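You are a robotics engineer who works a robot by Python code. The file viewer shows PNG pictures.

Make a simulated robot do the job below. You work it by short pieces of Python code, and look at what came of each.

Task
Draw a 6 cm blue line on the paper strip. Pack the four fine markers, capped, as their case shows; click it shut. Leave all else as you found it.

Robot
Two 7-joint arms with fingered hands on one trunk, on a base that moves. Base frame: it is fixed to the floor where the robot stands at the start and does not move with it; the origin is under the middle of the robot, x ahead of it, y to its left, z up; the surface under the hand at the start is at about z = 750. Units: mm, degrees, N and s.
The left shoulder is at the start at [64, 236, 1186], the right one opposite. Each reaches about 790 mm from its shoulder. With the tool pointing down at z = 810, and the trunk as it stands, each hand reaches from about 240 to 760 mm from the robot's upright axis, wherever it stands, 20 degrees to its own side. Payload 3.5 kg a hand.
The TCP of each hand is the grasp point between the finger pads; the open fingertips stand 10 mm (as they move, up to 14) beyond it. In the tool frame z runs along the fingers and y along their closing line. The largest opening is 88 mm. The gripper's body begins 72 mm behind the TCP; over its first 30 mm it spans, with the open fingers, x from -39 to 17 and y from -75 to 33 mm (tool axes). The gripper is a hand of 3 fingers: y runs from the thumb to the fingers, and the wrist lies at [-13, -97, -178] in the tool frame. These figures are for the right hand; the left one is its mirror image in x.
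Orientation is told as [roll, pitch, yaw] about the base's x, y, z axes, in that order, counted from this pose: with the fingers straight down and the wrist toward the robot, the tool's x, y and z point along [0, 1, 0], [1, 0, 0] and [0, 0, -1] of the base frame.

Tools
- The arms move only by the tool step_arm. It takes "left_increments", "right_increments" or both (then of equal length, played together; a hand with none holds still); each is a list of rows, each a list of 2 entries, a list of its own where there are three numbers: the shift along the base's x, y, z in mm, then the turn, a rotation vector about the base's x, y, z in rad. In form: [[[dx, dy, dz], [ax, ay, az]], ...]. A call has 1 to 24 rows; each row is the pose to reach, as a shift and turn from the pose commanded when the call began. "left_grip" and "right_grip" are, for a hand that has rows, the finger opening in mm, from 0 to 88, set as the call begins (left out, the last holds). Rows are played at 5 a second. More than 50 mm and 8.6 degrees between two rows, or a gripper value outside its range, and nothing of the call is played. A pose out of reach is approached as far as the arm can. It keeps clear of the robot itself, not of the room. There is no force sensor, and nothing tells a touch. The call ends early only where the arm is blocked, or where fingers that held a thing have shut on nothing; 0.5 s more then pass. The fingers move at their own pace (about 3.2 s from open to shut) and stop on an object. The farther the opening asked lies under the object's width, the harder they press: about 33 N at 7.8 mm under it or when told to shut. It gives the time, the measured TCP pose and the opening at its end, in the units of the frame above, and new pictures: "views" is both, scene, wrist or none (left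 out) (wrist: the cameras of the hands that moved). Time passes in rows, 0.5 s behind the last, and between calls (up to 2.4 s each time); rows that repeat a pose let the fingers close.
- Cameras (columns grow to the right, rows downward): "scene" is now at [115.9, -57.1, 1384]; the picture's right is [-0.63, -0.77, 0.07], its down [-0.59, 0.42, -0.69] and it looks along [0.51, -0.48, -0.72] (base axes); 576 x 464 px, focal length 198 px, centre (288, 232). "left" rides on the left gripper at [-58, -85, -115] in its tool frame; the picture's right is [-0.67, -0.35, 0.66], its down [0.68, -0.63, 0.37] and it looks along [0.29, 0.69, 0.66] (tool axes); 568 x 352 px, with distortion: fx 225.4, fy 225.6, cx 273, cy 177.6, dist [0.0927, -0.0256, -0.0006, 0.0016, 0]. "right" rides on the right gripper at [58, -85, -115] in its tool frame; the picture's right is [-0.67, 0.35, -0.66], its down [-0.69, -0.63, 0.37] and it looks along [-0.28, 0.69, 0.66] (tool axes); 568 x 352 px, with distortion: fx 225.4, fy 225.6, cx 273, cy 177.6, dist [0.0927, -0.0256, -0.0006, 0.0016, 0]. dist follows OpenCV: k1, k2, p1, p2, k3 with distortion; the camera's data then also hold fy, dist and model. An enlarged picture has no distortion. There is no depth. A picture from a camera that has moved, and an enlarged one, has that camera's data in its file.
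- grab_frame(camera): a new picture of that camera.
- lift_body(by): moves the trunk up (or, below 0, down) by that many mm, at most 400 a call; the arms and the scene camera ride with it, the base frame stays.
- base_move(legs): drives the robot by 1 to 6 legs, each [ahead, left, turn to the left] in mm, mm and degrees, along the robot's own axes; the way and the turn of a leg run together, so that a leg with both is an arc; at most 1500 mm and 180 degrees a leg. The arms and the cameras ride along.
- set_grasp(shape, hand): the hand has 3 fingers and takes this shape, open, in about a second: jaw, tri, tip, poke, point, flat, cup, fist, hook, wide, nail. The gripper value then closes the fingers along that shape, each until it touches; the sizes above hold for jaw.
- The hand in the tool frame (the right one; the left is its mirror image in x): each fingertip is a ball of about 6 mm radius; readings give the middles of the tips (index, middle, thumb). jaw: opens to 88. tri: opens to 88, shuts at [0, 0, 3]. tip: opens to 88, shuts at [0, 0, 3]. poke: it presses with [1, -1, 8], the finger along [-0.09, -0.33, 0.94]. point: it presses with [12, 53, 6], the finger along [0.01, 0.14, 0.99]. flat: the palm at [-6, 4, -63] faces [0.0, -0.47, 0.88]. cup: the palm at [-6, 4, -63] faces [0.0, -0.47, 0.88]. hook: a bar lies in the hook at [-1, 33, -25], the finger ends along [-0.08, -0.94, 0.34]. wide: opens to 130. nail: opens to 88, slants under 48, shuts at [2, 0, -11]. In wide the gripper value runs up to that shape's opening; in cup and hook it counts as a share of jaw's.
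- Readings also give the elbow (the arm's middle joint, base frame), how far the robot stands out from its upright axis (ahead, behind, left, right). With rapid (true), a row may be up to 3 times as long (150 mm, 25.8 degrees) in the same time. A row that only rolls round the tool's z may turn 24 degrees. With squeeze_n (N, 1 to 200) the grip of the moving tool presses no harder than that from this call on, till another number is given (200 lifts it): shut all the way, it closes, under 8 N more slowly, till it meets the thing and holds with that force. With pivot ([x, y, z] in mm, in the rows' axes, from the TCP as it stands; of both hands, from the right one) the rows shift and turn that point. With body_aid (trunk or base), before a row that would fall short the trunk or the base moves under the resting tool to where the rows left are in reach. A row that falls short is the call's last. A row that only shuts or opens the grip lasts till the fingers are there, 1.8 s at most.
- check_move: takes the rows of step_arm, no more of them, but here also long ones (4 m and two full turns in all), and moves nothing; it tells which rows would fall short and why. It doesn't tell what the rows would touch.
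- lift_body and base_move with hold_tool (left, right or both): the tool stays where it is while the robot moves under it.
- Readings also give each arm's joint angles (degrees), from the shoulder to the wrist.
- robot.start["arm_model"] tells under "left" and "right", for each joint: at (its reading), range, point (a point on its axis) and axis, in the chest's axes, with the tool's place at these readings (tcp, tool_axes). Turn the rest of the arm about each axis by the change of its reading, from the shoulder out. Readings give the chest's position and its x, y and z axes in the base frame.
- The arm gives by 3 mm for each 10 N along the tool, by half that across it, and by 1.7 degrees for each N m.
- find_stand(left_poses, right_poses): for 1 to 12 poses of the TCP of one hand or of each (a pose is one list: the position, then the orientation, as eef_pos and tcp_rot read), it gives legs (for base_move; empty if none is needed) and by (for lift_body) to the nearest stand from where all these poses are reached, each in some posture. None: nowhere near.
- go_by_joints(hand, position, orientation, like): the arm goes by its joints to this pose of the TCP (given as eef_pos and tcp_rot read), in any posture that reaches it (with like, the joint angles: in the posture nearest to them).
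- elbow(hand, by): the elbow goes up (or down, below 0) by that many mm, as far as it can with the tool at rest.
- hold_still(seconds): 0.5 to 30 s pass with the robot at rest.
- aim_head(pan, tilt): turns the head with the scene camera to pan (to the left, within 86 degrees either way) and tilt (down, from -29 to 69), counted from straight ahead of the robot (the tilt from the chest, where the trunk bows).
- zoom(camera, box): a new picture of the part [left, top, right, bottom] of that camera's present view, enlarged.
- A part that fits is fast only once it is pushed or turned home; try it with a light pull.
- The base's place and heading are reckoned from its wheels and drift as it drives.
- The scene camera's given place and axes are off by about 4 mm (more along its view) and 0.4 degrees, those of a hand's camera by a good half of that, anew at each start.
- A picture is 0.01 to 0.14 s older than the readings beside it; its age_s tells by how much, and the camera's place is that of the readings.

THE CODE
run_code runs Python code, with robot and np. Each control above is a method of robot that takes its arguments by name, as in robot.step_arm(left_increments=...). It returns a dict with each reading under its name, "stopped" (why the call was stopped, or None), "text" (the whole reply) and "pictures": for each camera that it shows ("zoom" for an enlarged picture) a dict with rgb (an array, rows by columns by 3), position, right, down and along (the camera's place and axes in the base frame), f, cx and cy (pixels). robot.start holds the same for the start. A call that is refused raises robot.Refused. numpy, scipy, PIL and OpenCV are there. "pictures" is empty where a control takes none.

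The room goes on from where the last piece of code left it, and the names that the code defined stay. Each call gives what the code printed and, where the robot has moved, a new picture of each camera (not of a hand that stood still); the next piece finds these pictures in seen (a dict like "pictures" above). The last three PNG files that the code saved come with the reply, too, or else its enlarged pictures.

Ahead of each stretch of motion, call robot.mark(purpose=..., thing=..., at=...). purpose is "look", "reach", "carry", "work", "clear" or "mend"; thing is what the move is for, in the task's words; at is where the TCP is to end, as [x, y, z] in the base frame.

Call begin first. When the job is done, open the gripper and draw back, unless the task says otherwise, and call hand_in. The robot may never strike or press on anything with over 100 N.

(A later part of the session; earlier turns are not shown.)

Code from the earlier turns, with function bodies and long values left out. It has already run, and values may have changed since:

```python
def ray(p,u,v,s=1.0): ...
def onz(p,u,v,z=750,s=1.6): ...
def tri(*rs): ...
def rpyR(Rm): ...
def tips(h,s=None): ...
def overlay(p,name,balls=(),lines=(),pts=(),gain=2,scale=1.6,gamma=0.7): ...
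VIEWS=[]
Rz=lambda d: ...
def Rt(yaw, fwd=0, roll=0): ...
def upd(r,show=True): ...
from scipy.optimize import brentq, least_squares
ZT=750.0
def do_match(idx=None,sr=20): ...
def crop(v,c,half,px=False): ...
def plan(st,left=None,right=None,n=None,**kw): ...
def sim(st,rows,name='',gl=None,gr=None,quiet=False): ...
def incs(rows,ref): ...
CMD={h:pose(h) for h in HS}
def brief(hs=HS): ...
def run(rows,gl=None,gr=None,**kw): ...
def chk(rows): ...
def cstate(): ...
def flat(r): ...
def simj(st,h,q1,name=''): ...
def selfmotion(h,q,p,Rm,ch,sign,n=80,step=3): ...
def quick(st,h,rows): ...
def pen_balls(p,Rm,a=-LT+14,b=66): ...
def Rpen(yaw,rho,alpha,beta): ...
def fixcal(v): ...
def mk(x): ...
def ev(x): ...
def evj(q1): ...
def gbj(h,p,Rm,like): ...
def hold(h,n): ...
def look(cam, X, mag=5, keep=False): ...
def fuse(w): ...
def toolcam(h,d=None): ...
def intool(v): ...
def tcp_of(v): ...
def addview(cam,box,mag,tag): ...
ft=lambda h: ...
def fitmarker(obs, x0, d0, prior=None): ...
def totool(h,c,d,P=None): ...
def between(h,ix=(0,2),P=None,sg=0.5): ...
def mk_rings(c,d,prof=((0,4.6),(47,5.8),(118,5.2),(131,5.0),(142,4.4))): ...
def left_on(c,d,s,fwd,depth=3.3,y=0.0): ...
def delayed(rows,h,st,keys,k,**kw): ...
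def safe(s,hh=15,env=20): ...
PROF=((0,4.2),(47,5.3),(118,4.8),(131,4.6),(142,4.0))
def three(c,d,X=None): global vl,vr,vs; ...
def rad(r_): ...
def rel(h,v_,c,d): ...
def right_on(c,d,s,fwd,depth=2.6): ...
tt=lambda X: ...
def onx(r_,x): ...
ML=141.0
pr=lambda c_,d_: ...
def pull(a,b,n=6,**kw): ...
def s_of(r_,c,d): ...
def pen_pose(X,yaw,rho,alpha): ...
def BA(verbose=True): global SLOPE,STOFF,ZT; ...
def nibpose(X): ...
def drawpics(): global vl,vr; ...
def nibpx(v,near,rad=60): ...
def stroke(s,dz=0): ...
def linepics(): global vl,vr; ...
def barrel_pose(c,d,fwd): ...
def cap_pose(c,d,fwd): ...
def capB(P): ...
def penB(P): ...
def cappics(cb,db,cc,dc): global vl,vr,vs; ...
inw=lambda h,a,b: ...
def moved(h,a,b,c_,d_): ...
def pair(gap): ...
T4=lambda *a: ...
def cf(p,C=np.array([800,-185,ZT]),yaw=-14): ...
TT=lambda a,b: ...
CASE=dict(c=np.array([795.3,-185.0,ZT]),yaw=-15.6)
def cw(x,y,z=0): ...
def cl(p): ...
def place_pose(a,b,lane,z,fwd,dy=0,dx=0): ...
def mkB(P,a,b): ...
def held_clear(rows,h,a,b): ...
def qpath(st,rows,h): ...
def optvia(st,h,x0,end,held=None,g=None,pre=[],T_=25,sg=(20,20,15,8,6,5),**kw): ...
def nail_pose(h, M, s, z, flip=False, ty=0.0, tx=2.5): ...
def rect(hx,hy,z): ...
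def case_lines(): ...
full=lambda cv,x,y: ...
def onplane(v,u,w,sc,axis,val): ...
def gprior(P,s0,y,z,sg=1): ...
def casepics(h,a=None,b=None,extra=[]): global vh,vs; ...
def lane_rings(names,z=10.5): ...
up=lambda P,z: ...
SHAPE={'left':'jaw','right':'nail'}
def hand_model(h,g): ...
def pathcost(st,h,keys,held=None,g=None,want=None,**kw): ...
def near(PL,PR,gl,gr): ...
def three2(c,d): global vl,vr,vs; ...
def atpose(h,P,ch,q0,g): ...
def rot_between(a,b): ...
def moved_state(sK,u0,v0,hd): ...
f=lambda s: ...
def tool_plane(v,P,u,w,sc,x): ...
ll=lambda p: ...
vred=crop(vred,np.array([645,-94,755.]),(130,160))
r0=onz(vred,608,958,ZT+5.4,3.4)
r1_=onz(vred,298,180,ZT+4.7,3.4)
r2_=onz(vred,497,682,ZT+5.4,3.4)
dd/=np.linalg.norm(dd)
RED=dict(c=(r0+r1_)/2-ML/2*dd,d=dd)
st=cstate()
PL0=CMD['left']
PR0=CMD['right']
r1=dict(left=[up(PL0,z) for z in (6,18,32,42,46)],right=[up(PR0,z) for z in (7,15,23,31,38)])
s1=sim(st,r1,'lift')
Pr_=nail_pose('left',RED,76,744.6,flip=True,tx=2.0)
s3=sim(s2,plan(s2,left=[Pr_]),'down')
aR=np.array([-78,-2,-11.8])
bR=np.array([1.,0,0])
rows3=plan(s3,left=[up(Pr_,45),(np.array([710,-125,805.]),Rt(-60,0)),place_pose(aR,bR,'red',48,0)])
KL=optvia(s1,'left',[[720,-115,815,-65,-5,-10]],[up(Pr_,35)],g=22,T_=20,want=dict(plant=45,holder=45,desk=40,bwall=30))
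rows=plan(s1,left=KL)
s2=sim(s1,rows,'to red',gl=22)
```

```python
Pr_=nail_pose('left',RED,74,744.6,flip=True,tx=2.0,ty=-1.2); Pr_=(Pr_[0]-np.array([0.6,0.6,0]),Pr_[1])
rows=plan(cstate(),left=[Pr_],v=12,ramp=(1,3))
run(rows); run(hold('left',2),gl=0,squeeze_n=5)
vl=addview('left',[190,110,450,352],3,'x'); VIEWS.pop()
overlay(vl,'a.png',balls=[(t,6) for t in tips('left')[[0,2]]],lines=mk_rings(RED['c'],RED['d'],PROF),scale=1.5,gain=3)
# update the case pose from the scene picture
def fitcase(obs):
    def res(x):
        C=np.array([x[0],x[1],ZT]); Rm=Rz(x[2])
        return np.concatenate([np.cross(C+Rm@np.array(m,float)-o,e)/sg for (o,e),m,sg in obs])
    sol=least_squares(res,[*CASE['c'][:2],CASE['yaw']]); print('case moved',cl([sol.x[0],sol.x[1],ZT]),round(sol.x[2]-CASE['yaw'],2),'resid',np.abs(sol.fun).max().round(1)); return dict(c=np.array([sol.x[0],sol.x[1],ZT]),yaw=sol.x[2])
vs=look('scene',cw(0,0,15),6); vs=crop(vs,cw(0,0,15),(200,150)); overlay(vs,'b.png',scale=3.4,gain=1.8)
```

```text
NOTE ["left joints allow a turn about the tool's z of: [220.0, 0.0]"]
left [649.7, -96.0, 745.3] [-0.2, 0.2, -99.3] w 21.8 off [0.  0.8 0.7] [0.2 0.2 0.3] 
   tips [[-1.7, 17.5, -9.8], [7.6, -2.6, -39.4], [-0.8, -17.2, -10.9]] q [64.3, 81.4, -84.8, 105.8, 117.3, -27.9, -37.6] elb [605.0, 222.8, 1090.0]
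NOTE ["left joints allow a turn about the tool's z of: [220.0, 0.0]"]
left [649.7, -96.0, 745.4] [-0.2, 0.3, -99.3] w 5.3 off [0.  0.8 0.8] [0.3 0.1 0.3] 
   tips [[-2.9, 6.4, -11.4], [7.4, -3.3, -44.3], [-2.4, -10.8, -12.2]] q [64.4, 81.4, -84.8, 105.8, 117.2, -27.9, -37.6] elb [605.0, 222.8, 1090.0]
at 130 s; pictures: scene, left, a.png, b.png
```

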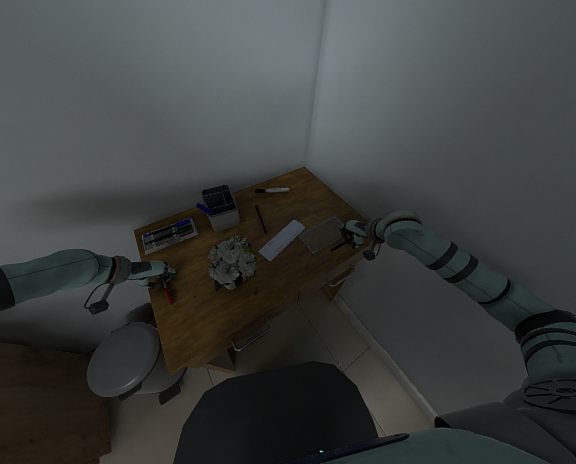

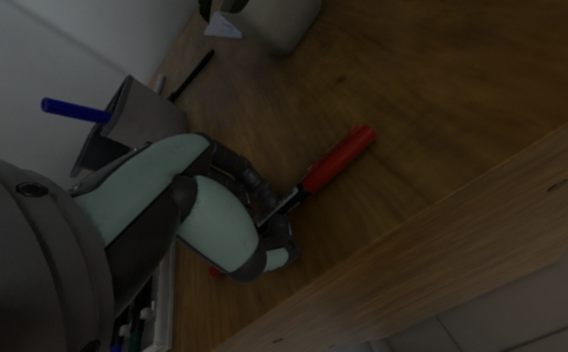

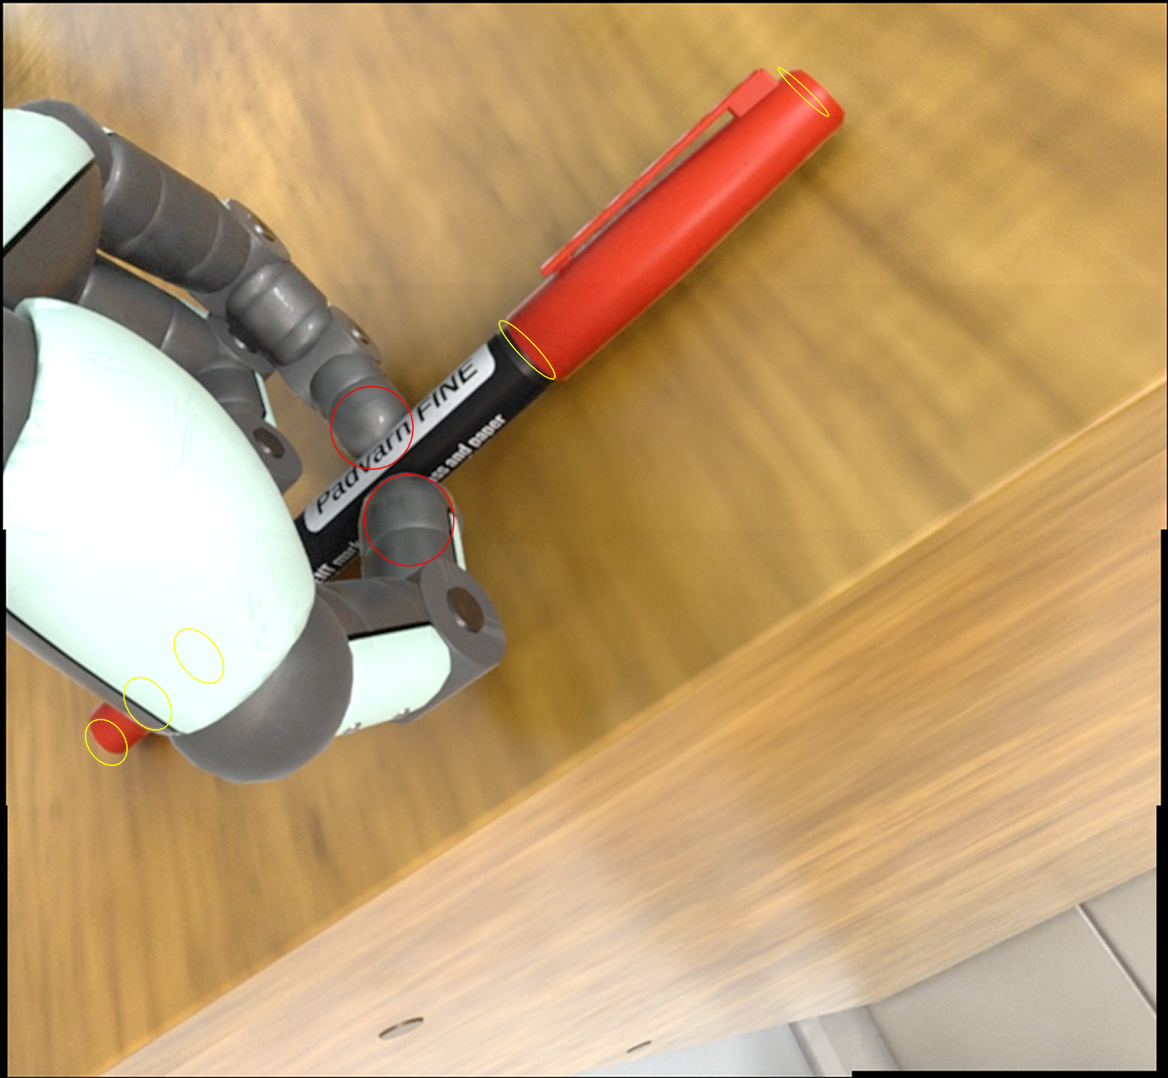

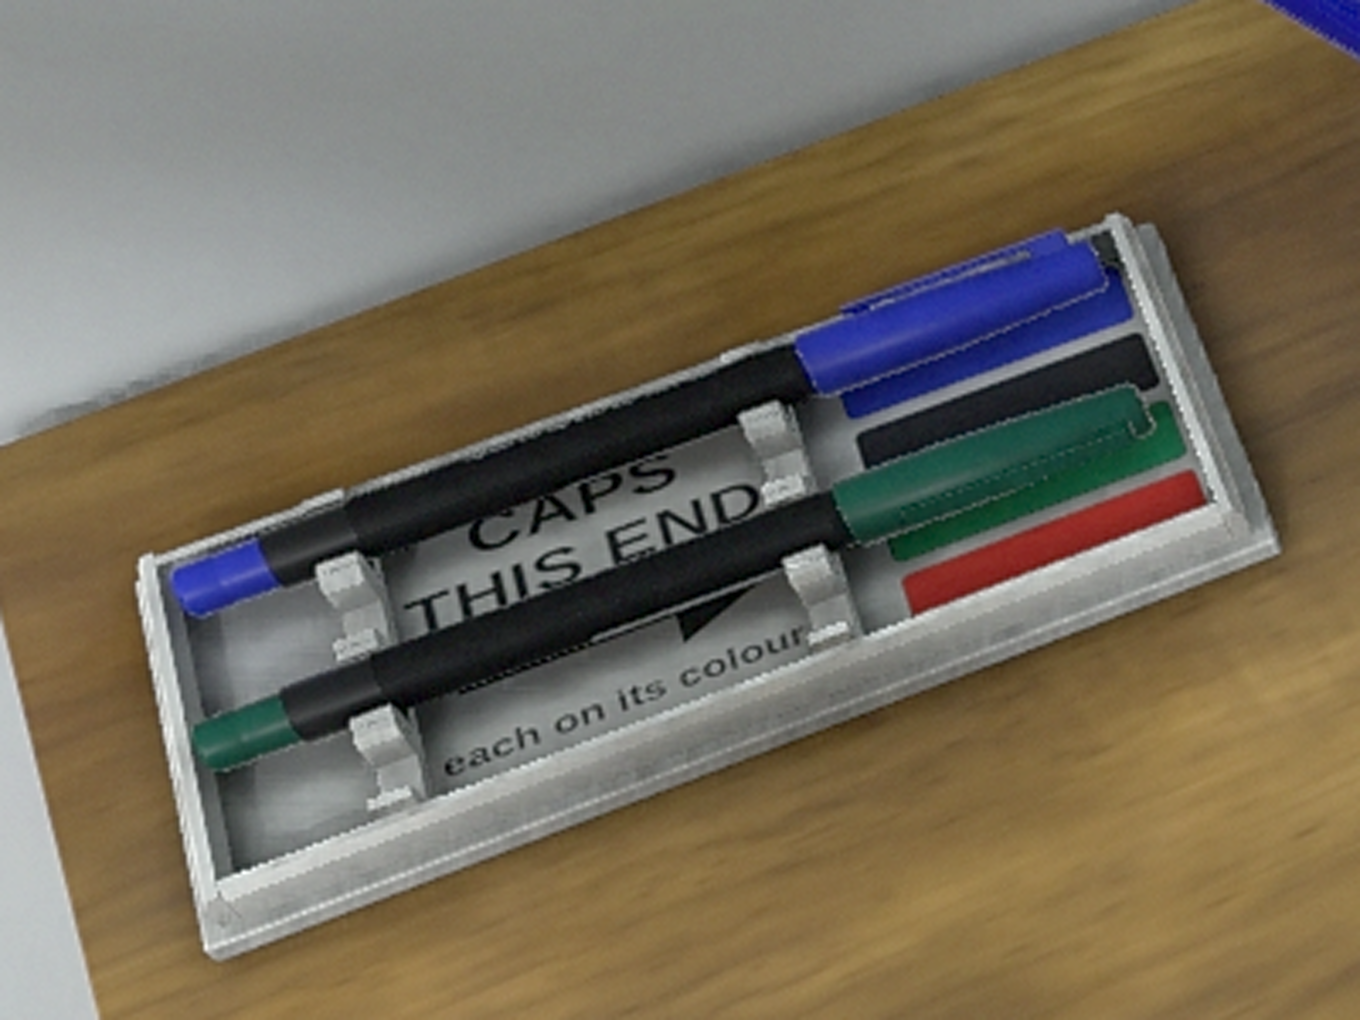

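```python
CASE['c']=cw(-1.15,0,0); CASE['yaw']-=0.4; CASE['c'][2]=ZT
aR=np.array([-77.3,-3.0,-11.8]); bR=np.array([1.,0.012,0]); bR/=np.linalg.norm(bR)
st=cstate(); PL0=CMD['left']; lift=[up(PL0,z) for z in (7,15,23)]
s1=sim(st,{'left':lift},quiet=True); Ppre=place_pose(aR,bR,'red',42,8)
KL=optvia(s1,'left',[[705,-131,805,-62,-8,-3]],[Ppre],pre=[up(PL0,45)],held=lambda P:mkB(P,aR,bR),T_=20,want=dict(plant=45,holder=45,bwall=30))
rows={'left':lift+plan(s1,left=KL)['left']}; s2=sim(st,rows,'carry red'); m=held_clear(rows,'left',aR,bR)
zmin=[round(mkB(P,aR,bR)[:,2].min()-ZT) for P in rows['left']]; print(zmin,qpath(st,rows,'left')[:,5].round())
if min(zmin[5:])>32 and chk(rows):
    robot.mark(purpose='carry',thing='red marker',at=[float(x) for x in Ppre[0]])
    run(rows); casepics('left',aR,bR)
```

```text
tries 259 cost 16.0 rows 15 dq 13 {'plant': 79, 'holder': 57, 'bwall': 69, 'desk': 43} 
 [[ 731. -109.  787.  -50.  -11.   -3.]]
== carry red: 18 rows, hand-hand 426
  left err 0.1 dq 13 q [ 77.  64. -89.  98.  50. -72. 120.] elb [ 634.  126. 1075.] {'plant': 79, 'holder': 79, 'bwall': 69, 'desk': 15}
  held {'holder': 57}
[14, 22, 30, 41, 47, 48, 48, 47, 47, 46, 46, 46, 46, 45, 43, 43, 42, 42] [-28. -29. -30. -31. -30. -29. -30. -31. -33. -36. -39. -43. -48. -54. -61. -66. -70. -72.]
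every row is in reach
NOTE ["left joints allow a turn about the tool's z of: [50.0, -50.0]"]
left [775.2, -171.5, 780.0] [-0.4, -8.1, -14.9] w 5.1 off [ 0.6  0.8 -0.4] [-0.3 -0.   0.4] 
   tips [[-2.9, 6.4, -11.4], [7.3, -1.5, -47.7], [-2.5, -10.1, -10.4]] q [76.4, 64.9, -87.1, 99.4, 50.2, -72.1, 119.8] elb [631.2, 130.6, 1074.7]
at 134 s; pictures: scene, left, a.png, b.png
```

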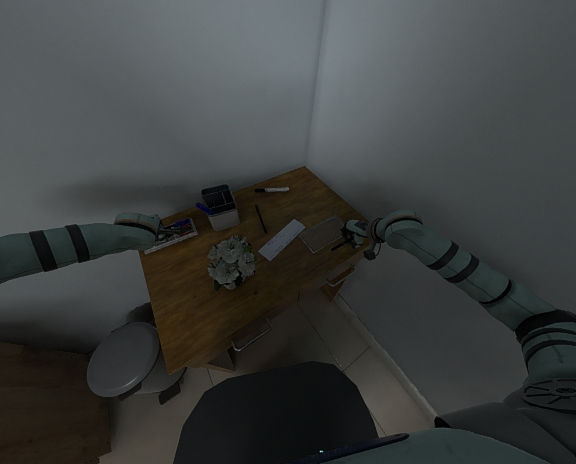

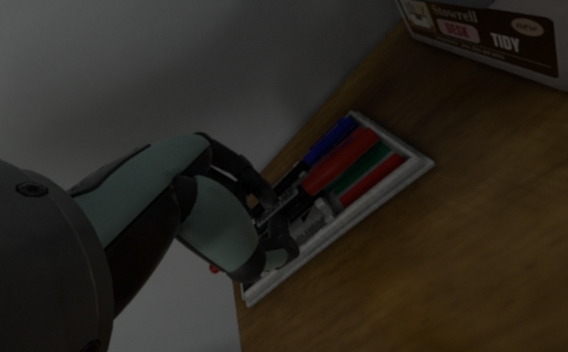

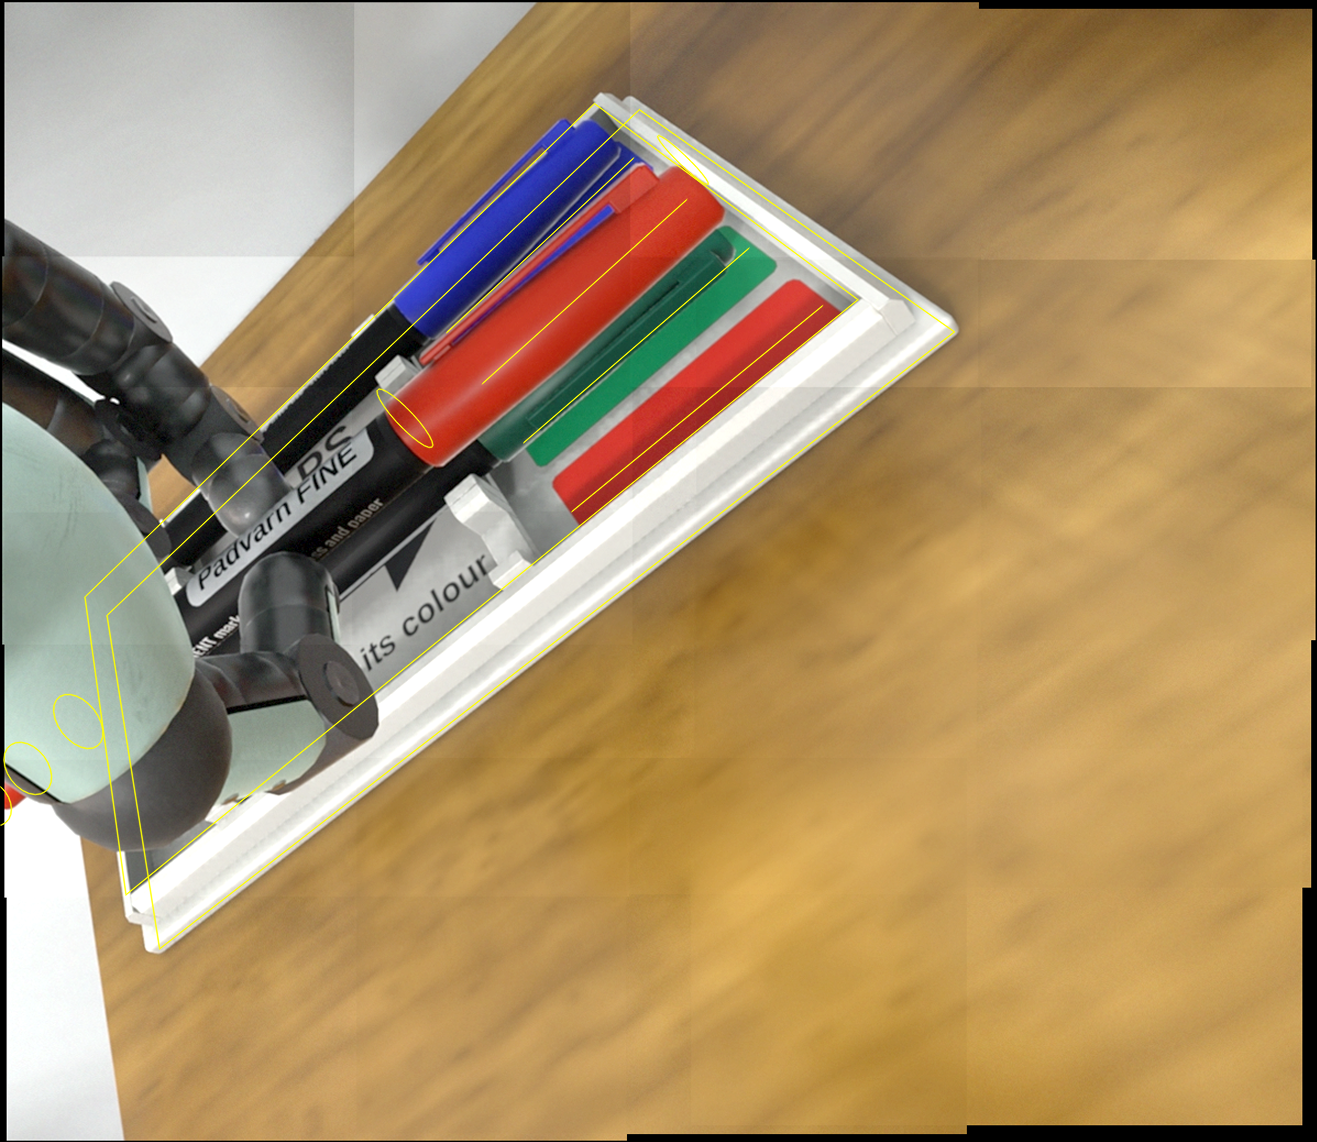

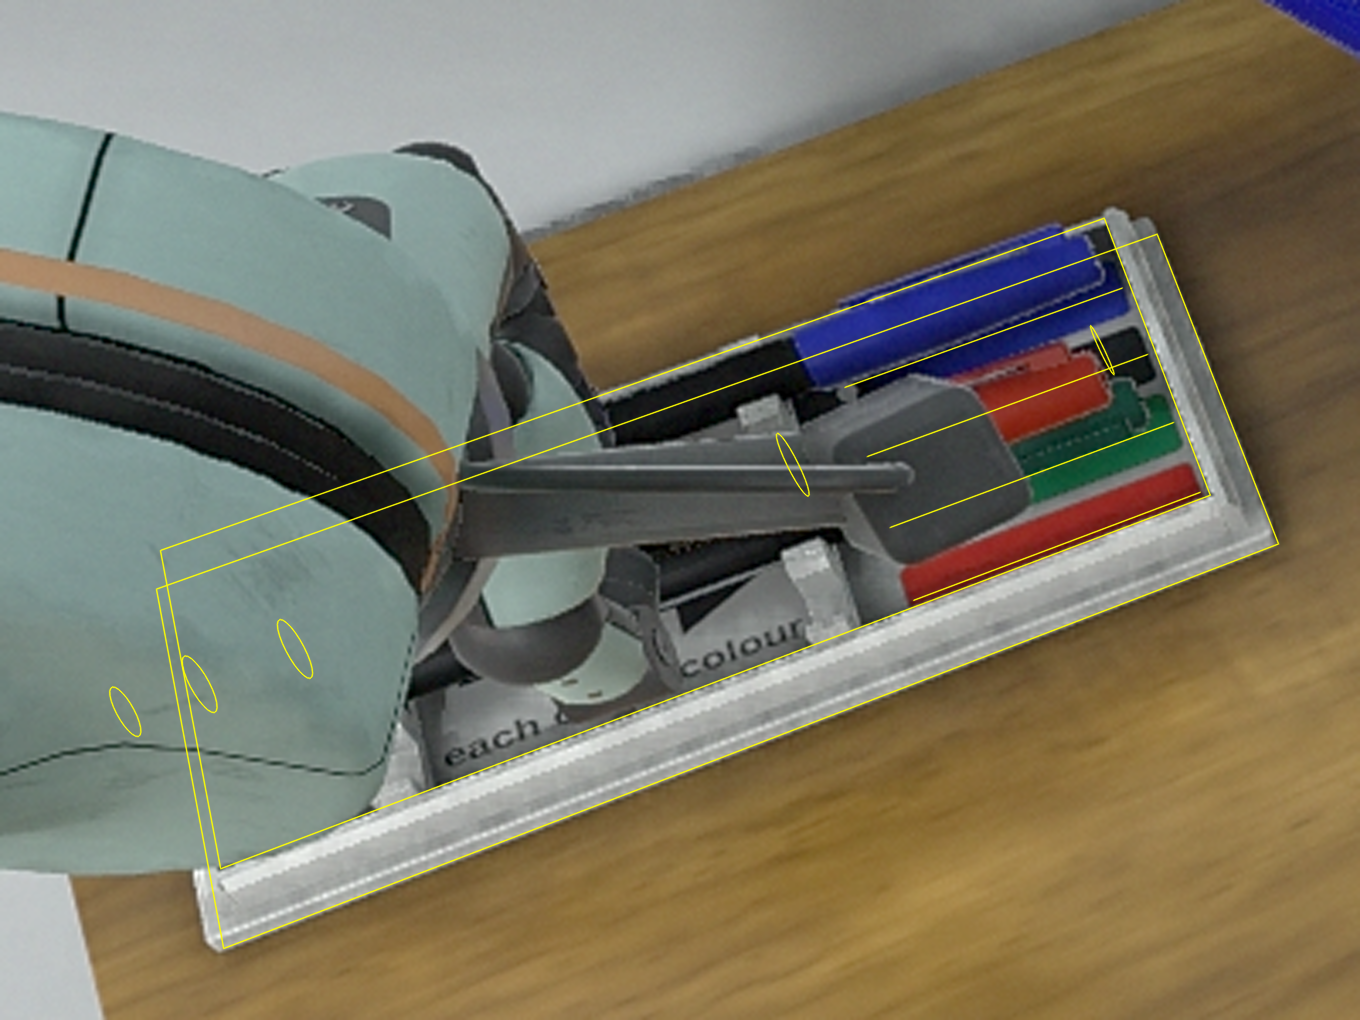

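```python
def casepics(h,a=None,b=None,extra=[],lines=True):
    global vh,vs
    vh=addview(h,[180,70,485,332] if h=='left' else [70,70,375,332],4,'x'); VIEWS.pop()
    L=(case_lines() if lines else [])+extra
    if a is not None:
        P=tcp_of(vh); L=L+mk_rings(P[0]+P[1]@a,P[1]@b,PROF[:4]+((141,4),))
    overlay(vh,'a.png',lines=L,scale=1.1,gain=3)
    vs=look('scene',cw(0,0,15),6); vs=crop(vs,cw(0,0,15),(200,150)); overlay(vs,'b.png',lines=L,scale=3.4,gain=1.8)
vs0=vs
vh=addview('left',[180,70,485,332],4,'x'); VIEWS.pop(); overlay(vh,'a.png',scale=1.1,gain=3)
```

```text
at 134 s; pictures: a.png
```

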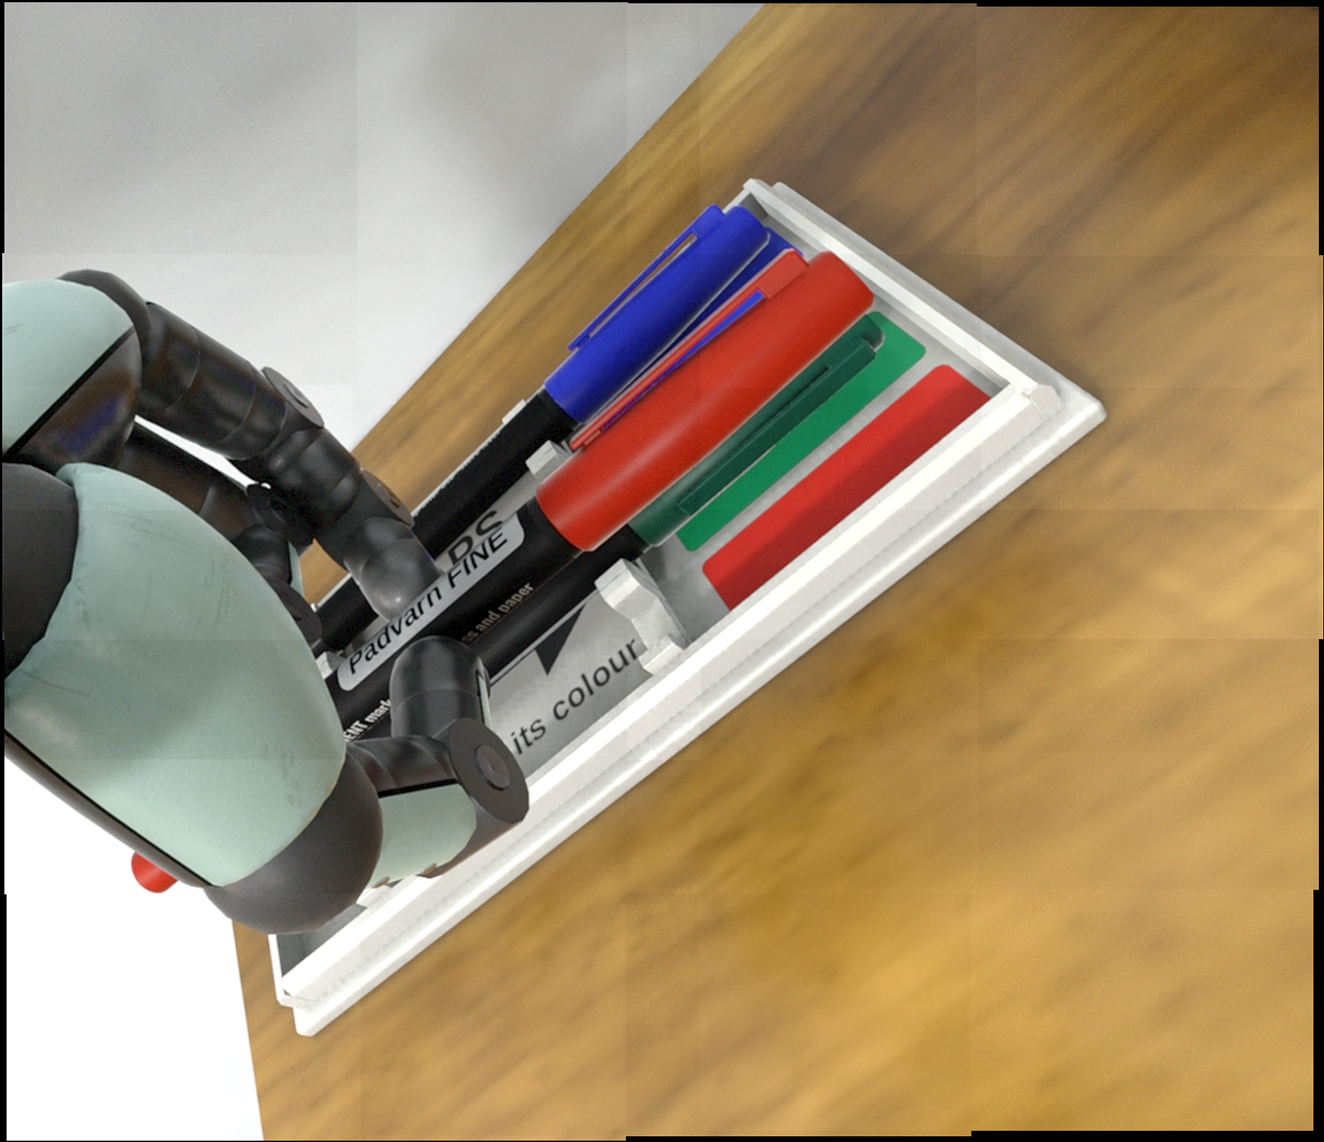

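```python
pL=tcp_of(vh); print(pL[0]-CMD['left'][0])
def nprior(h,P,by,sg=0.8):
    def f(c,d):
        a,b=totool(h,c,d,P); q=a+((-2.6 if h=='left' else 2.6)-a[0])/b[0]*b; return np.array([(q[1]+2.1)/sg,(q[2]+11.3)/sg,(b[1]-by)/0.025])
    return f
obs=[(ray(vh,851,275,1.1),0,0.4),(ray(vh,562,521,1.1),47,0.5),(ray(vh,152,871,1.1),141,0.6),(ray(vs0,1102,377,3.4),0,0.8),(ray(vs0,1010,408,3.4),None,0.8)]
c,d=fitmarker(obs,*inw('left',aR,bR),nprior('left',pL,0.012))
aR,bR=rel('left',vh,c,d); print([cl(c+s*d) for s in (0,55,120,141)])
CF={'rim in NR':(-34,-74,12),'rim in NL':(-34,74,12),'red FL':(-19,-25.6,4),'green NL':(-15,-25.6,4)}
cc=fitcase([(ray(vh,*px,1.1),CF[k],0.5) for k,px in {'rim in NR':(1005,384),'rim in NL':(284,978),'red FL':(700,566),'green NL':(688,553)}.items()])
Pp=place_pose(aR,bR,'red',21.5,8); print(Pp[0]-CMD['left'][0],rpyR(Pp[1]))
```

```text
[ 0.3  0.8 -0.4]
fit resid 2.25
left [-76.1  -7.7 -11.4] [99.8  6.8  1.6] [(74.0, array([-0.6,  9. , -1.2])), (83.1, array([  0.6,   0.5, -37.6])), (73.3, array([ 0.5, -7.4, -0.2]))]
[array([-29.6, -68.5,  40.9]), array([-26.7, -13.6,  40.2]), array([-23.3,  51.3,  39.4]), array([-22.2,  72.3,  39.1])]
case moved [-0.3 -0.2  0. ] 0.43 resid 1.2
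[ -0.   -0.7 -18.9] [  0.3  -8.  -12.1]
at 134 s; pictures: none, as the robot has not moved
```

```python
def pprior(h,P,sg=0.8):
    g=nprior(h,P,0,sg); return lambda c,d:g(c,d)[:2]
p0=tcp_of(vl)
for sr in (46.5,47,47.5):
    c0,d0=fitmarker([(ray(vl,822,92,1.5),0,0.4),(ray(vl,533,348,1.5),sr,0.5),(ray(vl,108,731,1.5),141,0.6)],RED['c'],RED['d'],pprior('left',p0)); a0,b0=totool('left',c0,d0,p0)
    c1,d1=fitmarker([obs[0],(obs[1][0],sr,0.5),obs[2]],c,d,pprior('left',pL)); a1,b1=totool('left',c1,d1,pL); print(sr,a0,b0*100,'|',a1,b1*100)
c1,d1=fitmarker(obs,c,d,pprior('left',pL)); print(totool('left',c1,d1,pL)[1]*100,[cl(c1+s*d1) for s in (0,55,120,141)])
o,e=obs[0][0]; o2,e2=obs[3][0]; print(np.degrees(np.arccos(e@e2)),cl(tri(obs[0][0],obs[3][0])[0]))
vv=look('right',cw(-25,0,35),6); vv=crop(vv,cw(-25,0,35),(120,100)); overlay(vv,'c.png',scale=4,gain=3,lines=mk_rings(c,d,PROF))
```

```text
fit resid 0.71
fit resid 1.01
46.5 [-76.5  -5.4 -11.4] [99.9  3.6  0.6] | [-75.8  -8.8 -12.8] [99.6  8.1  2.9]
fit resid 0.69
fit resid 1.05
47 [-76.7  -4.8 -10.7] [100.    3.1  -0.1] | [-76.1  -8.4 -12.1] [99.7  7.6  2.3]
fit resid 0.93
fit resid 1.29
47.5 [-76.9  -4.2 -10. ] [100.    2.5  -0.8] | [-76.3  -7.9 -11.5] [99.7  7.1  1.6]
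fit resid 1.02
[99.7  7.7  2.4] [array([-30.5, -68.4,  41.7]), array([-27. , -13.5,  40.6]), array([-23. ,  51.3,  39.3]), array([-21.7,  72.3,  38.9])]
11.233717776393243 [-30.7 -68.2  42. ]
at 134 s; pictures: c.png
```

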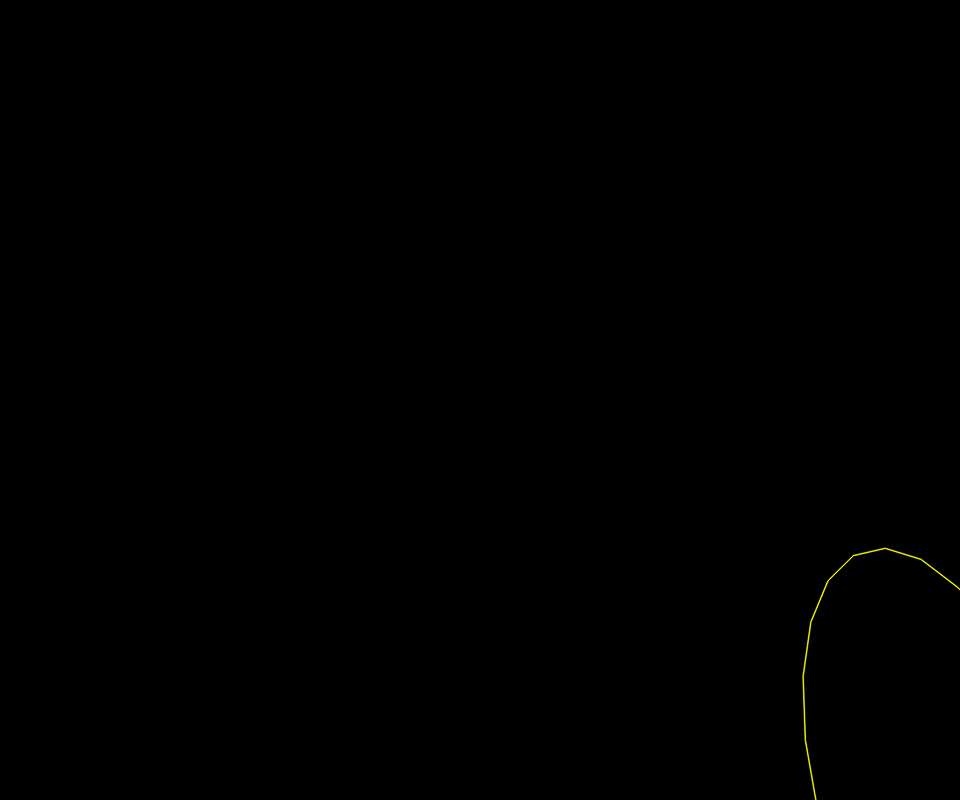

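```python
aR,bR=totool('left',c1,d1,pL); CASE=dict(c=(CASE['c']+cc['c'])/2,yaw=(CASE['yaw']+cc['yaw'])/2)
Pp=place_pose(aR,bR,'red',20.8,8); Pp=(Pp[0]-np.array([0.3,0.7,0]),Pp[1])
rows=plan(cstate(),left=[Pp],v=8,ramp=(1,2)); run(rows); casepics('left',aR,bR); print([cl(t) for t in tips('left')])
```

```text
NOTE ["left joints allow a turn about the tool's z of: [60.0, -50.0]"]
left [775.2, -172.7, 761.9] [0.5, -7.8, -11.2] w 4.8 off [1.  1.  1.3] [-0.2  0.3  0.1] 
   tips [[-3.0, 7.5, -9.9], [7.3, -1.5, -47.7], [-2.5, -10.1, -10.4]] q [75.0, 61.2, -87.1, 96.3, 50.9, -76.2, 123.8] elb [630.0, 117.3, 1061.4]
[array([-14.6,   4.2,  22.9]), array([-29.4,  13. ,  59.2]), array([-32.1,   3.3,  21. ])]
at 135 s; pictures: scene, left, a.png, b.png
```

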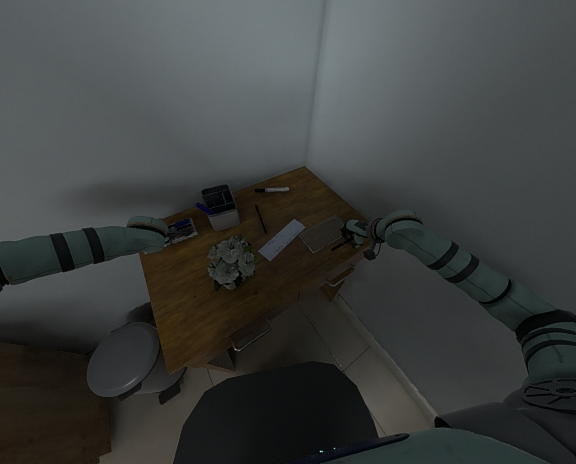

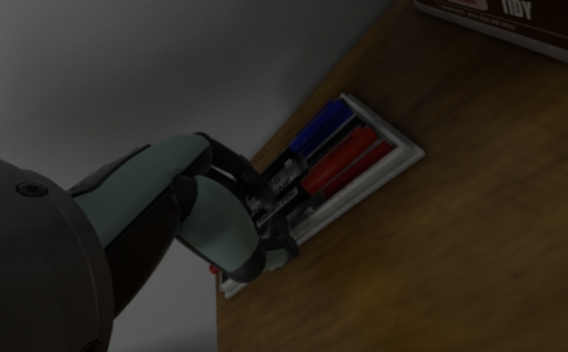

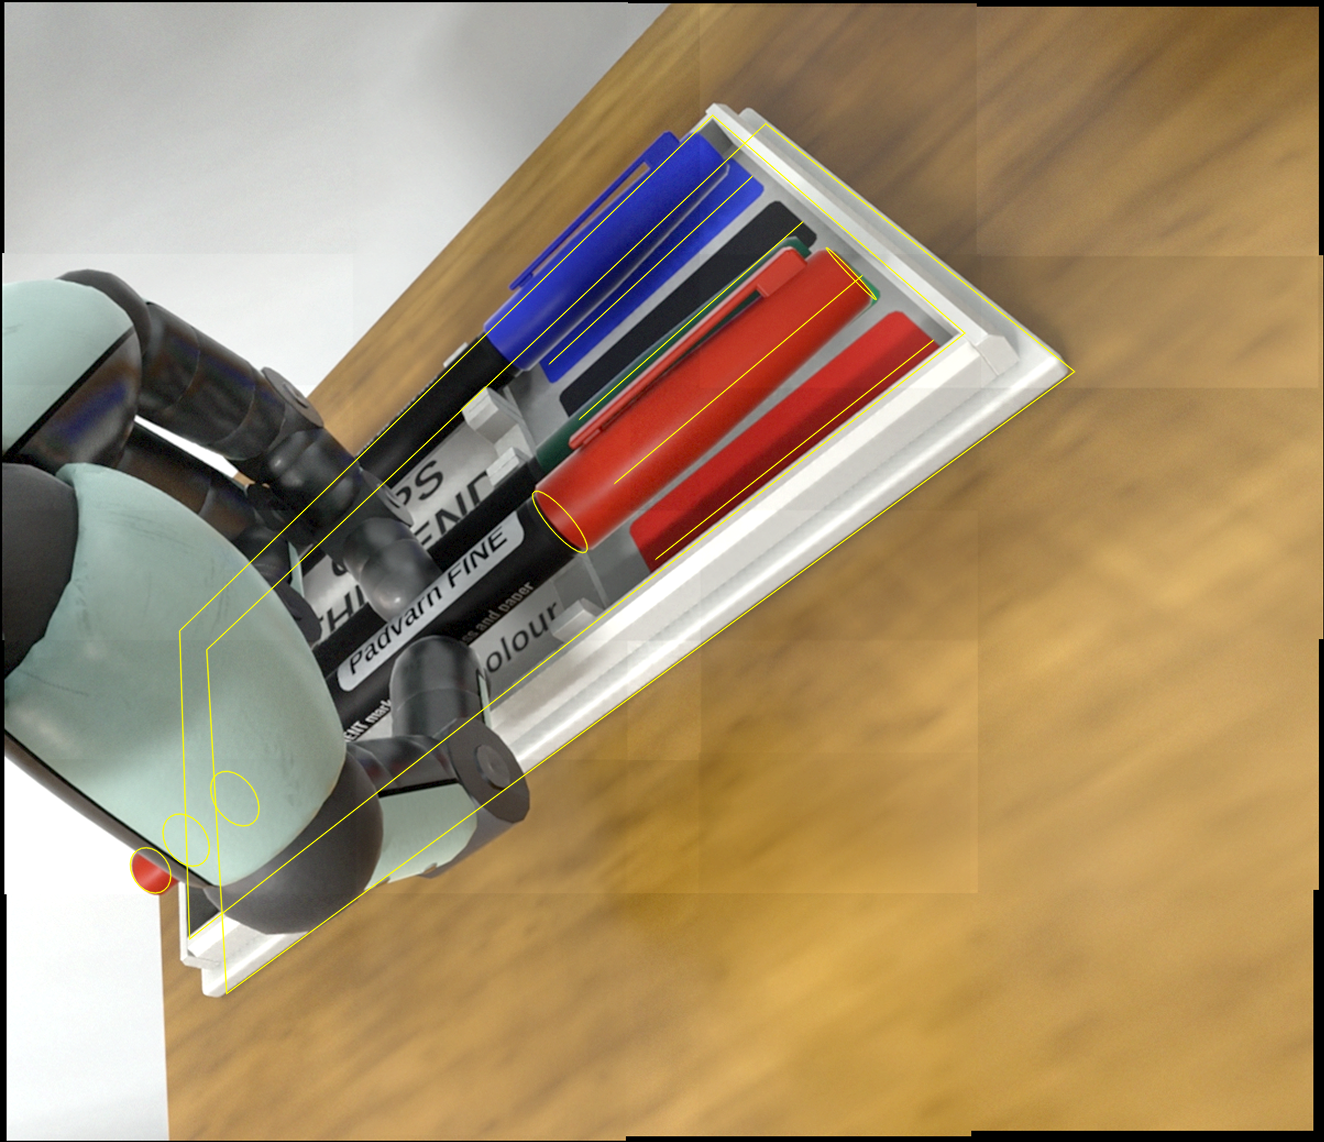

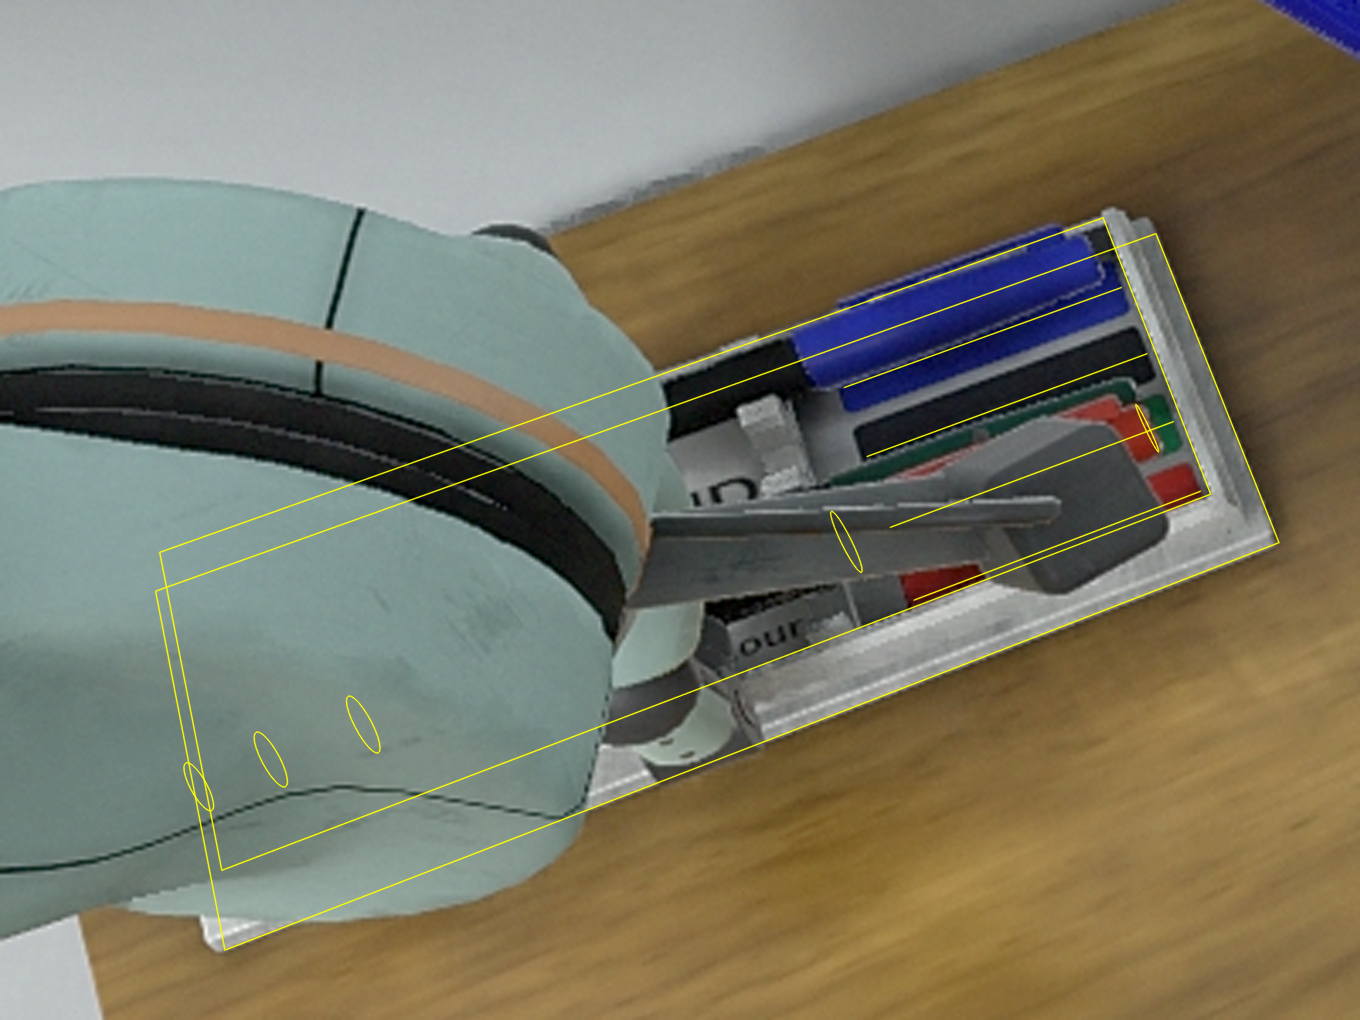

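```python
pL=tcp_of(vh); print(pL[0]-CMD['left'][0])
cc=fitcase([(ray(vh,*px,1.1),CF[k],0.5) for k,px in {'rim in NR':(955,330),'rim in NL':(187,936),'red FL':(629,522)}.items()]+[(ray(vh,713,102,1.1),(35.4,-75.5,12.3),0.7)])
cl2=lambda p,K:Rz(K['yaw']).T@(p-K['c'])
print([cl2(pL[0]+pL[1]@(aR+s*bR),cc) for s in (0,55,120,141)])
```

```text
[0.5 1.5 0.9]
case moved [0.9 0.4 0. ] 0.23 resid 1.5
[array([-26.5, -69.9,  22. ]), array([-26.5, -14.9,  21.8]), array([-26.4,  50.1,  21.5]), array([-26.3,  71.1,  21.5])]
at 135 s; pictures: none, as the robot has not moved
```

```python
P=(CMD['left'][0]+np.array([-0.1,-0.5,-0.5]),CMD['left'][1])
run({'left':[P]*2},gl=15); casepics('left',extra=lane_rings(['red'],11.5),lines=False)
```

```text
NOTE ["left joints allow a turn about the tool's z of: [60.0, -50.0]"]
left [774.5, -173.8, 760.7] [0.5, -7.8, -11.2] w 15.4 off [0.4 0.4 0.6] [-0.2  0.3  0.1] 
   tips [[-2.0, 14.1, -10.2], [6.2, -2.6, -43.0], [-1.7, -13.8, -10.7]] q [75.0, 61.1, -87.0, 96.1, 50.9, -76.2, 123.8] elb [630.1, 113.9, 1060.9]
at 136 s; pictures: scene, left, a.png, b.png
```

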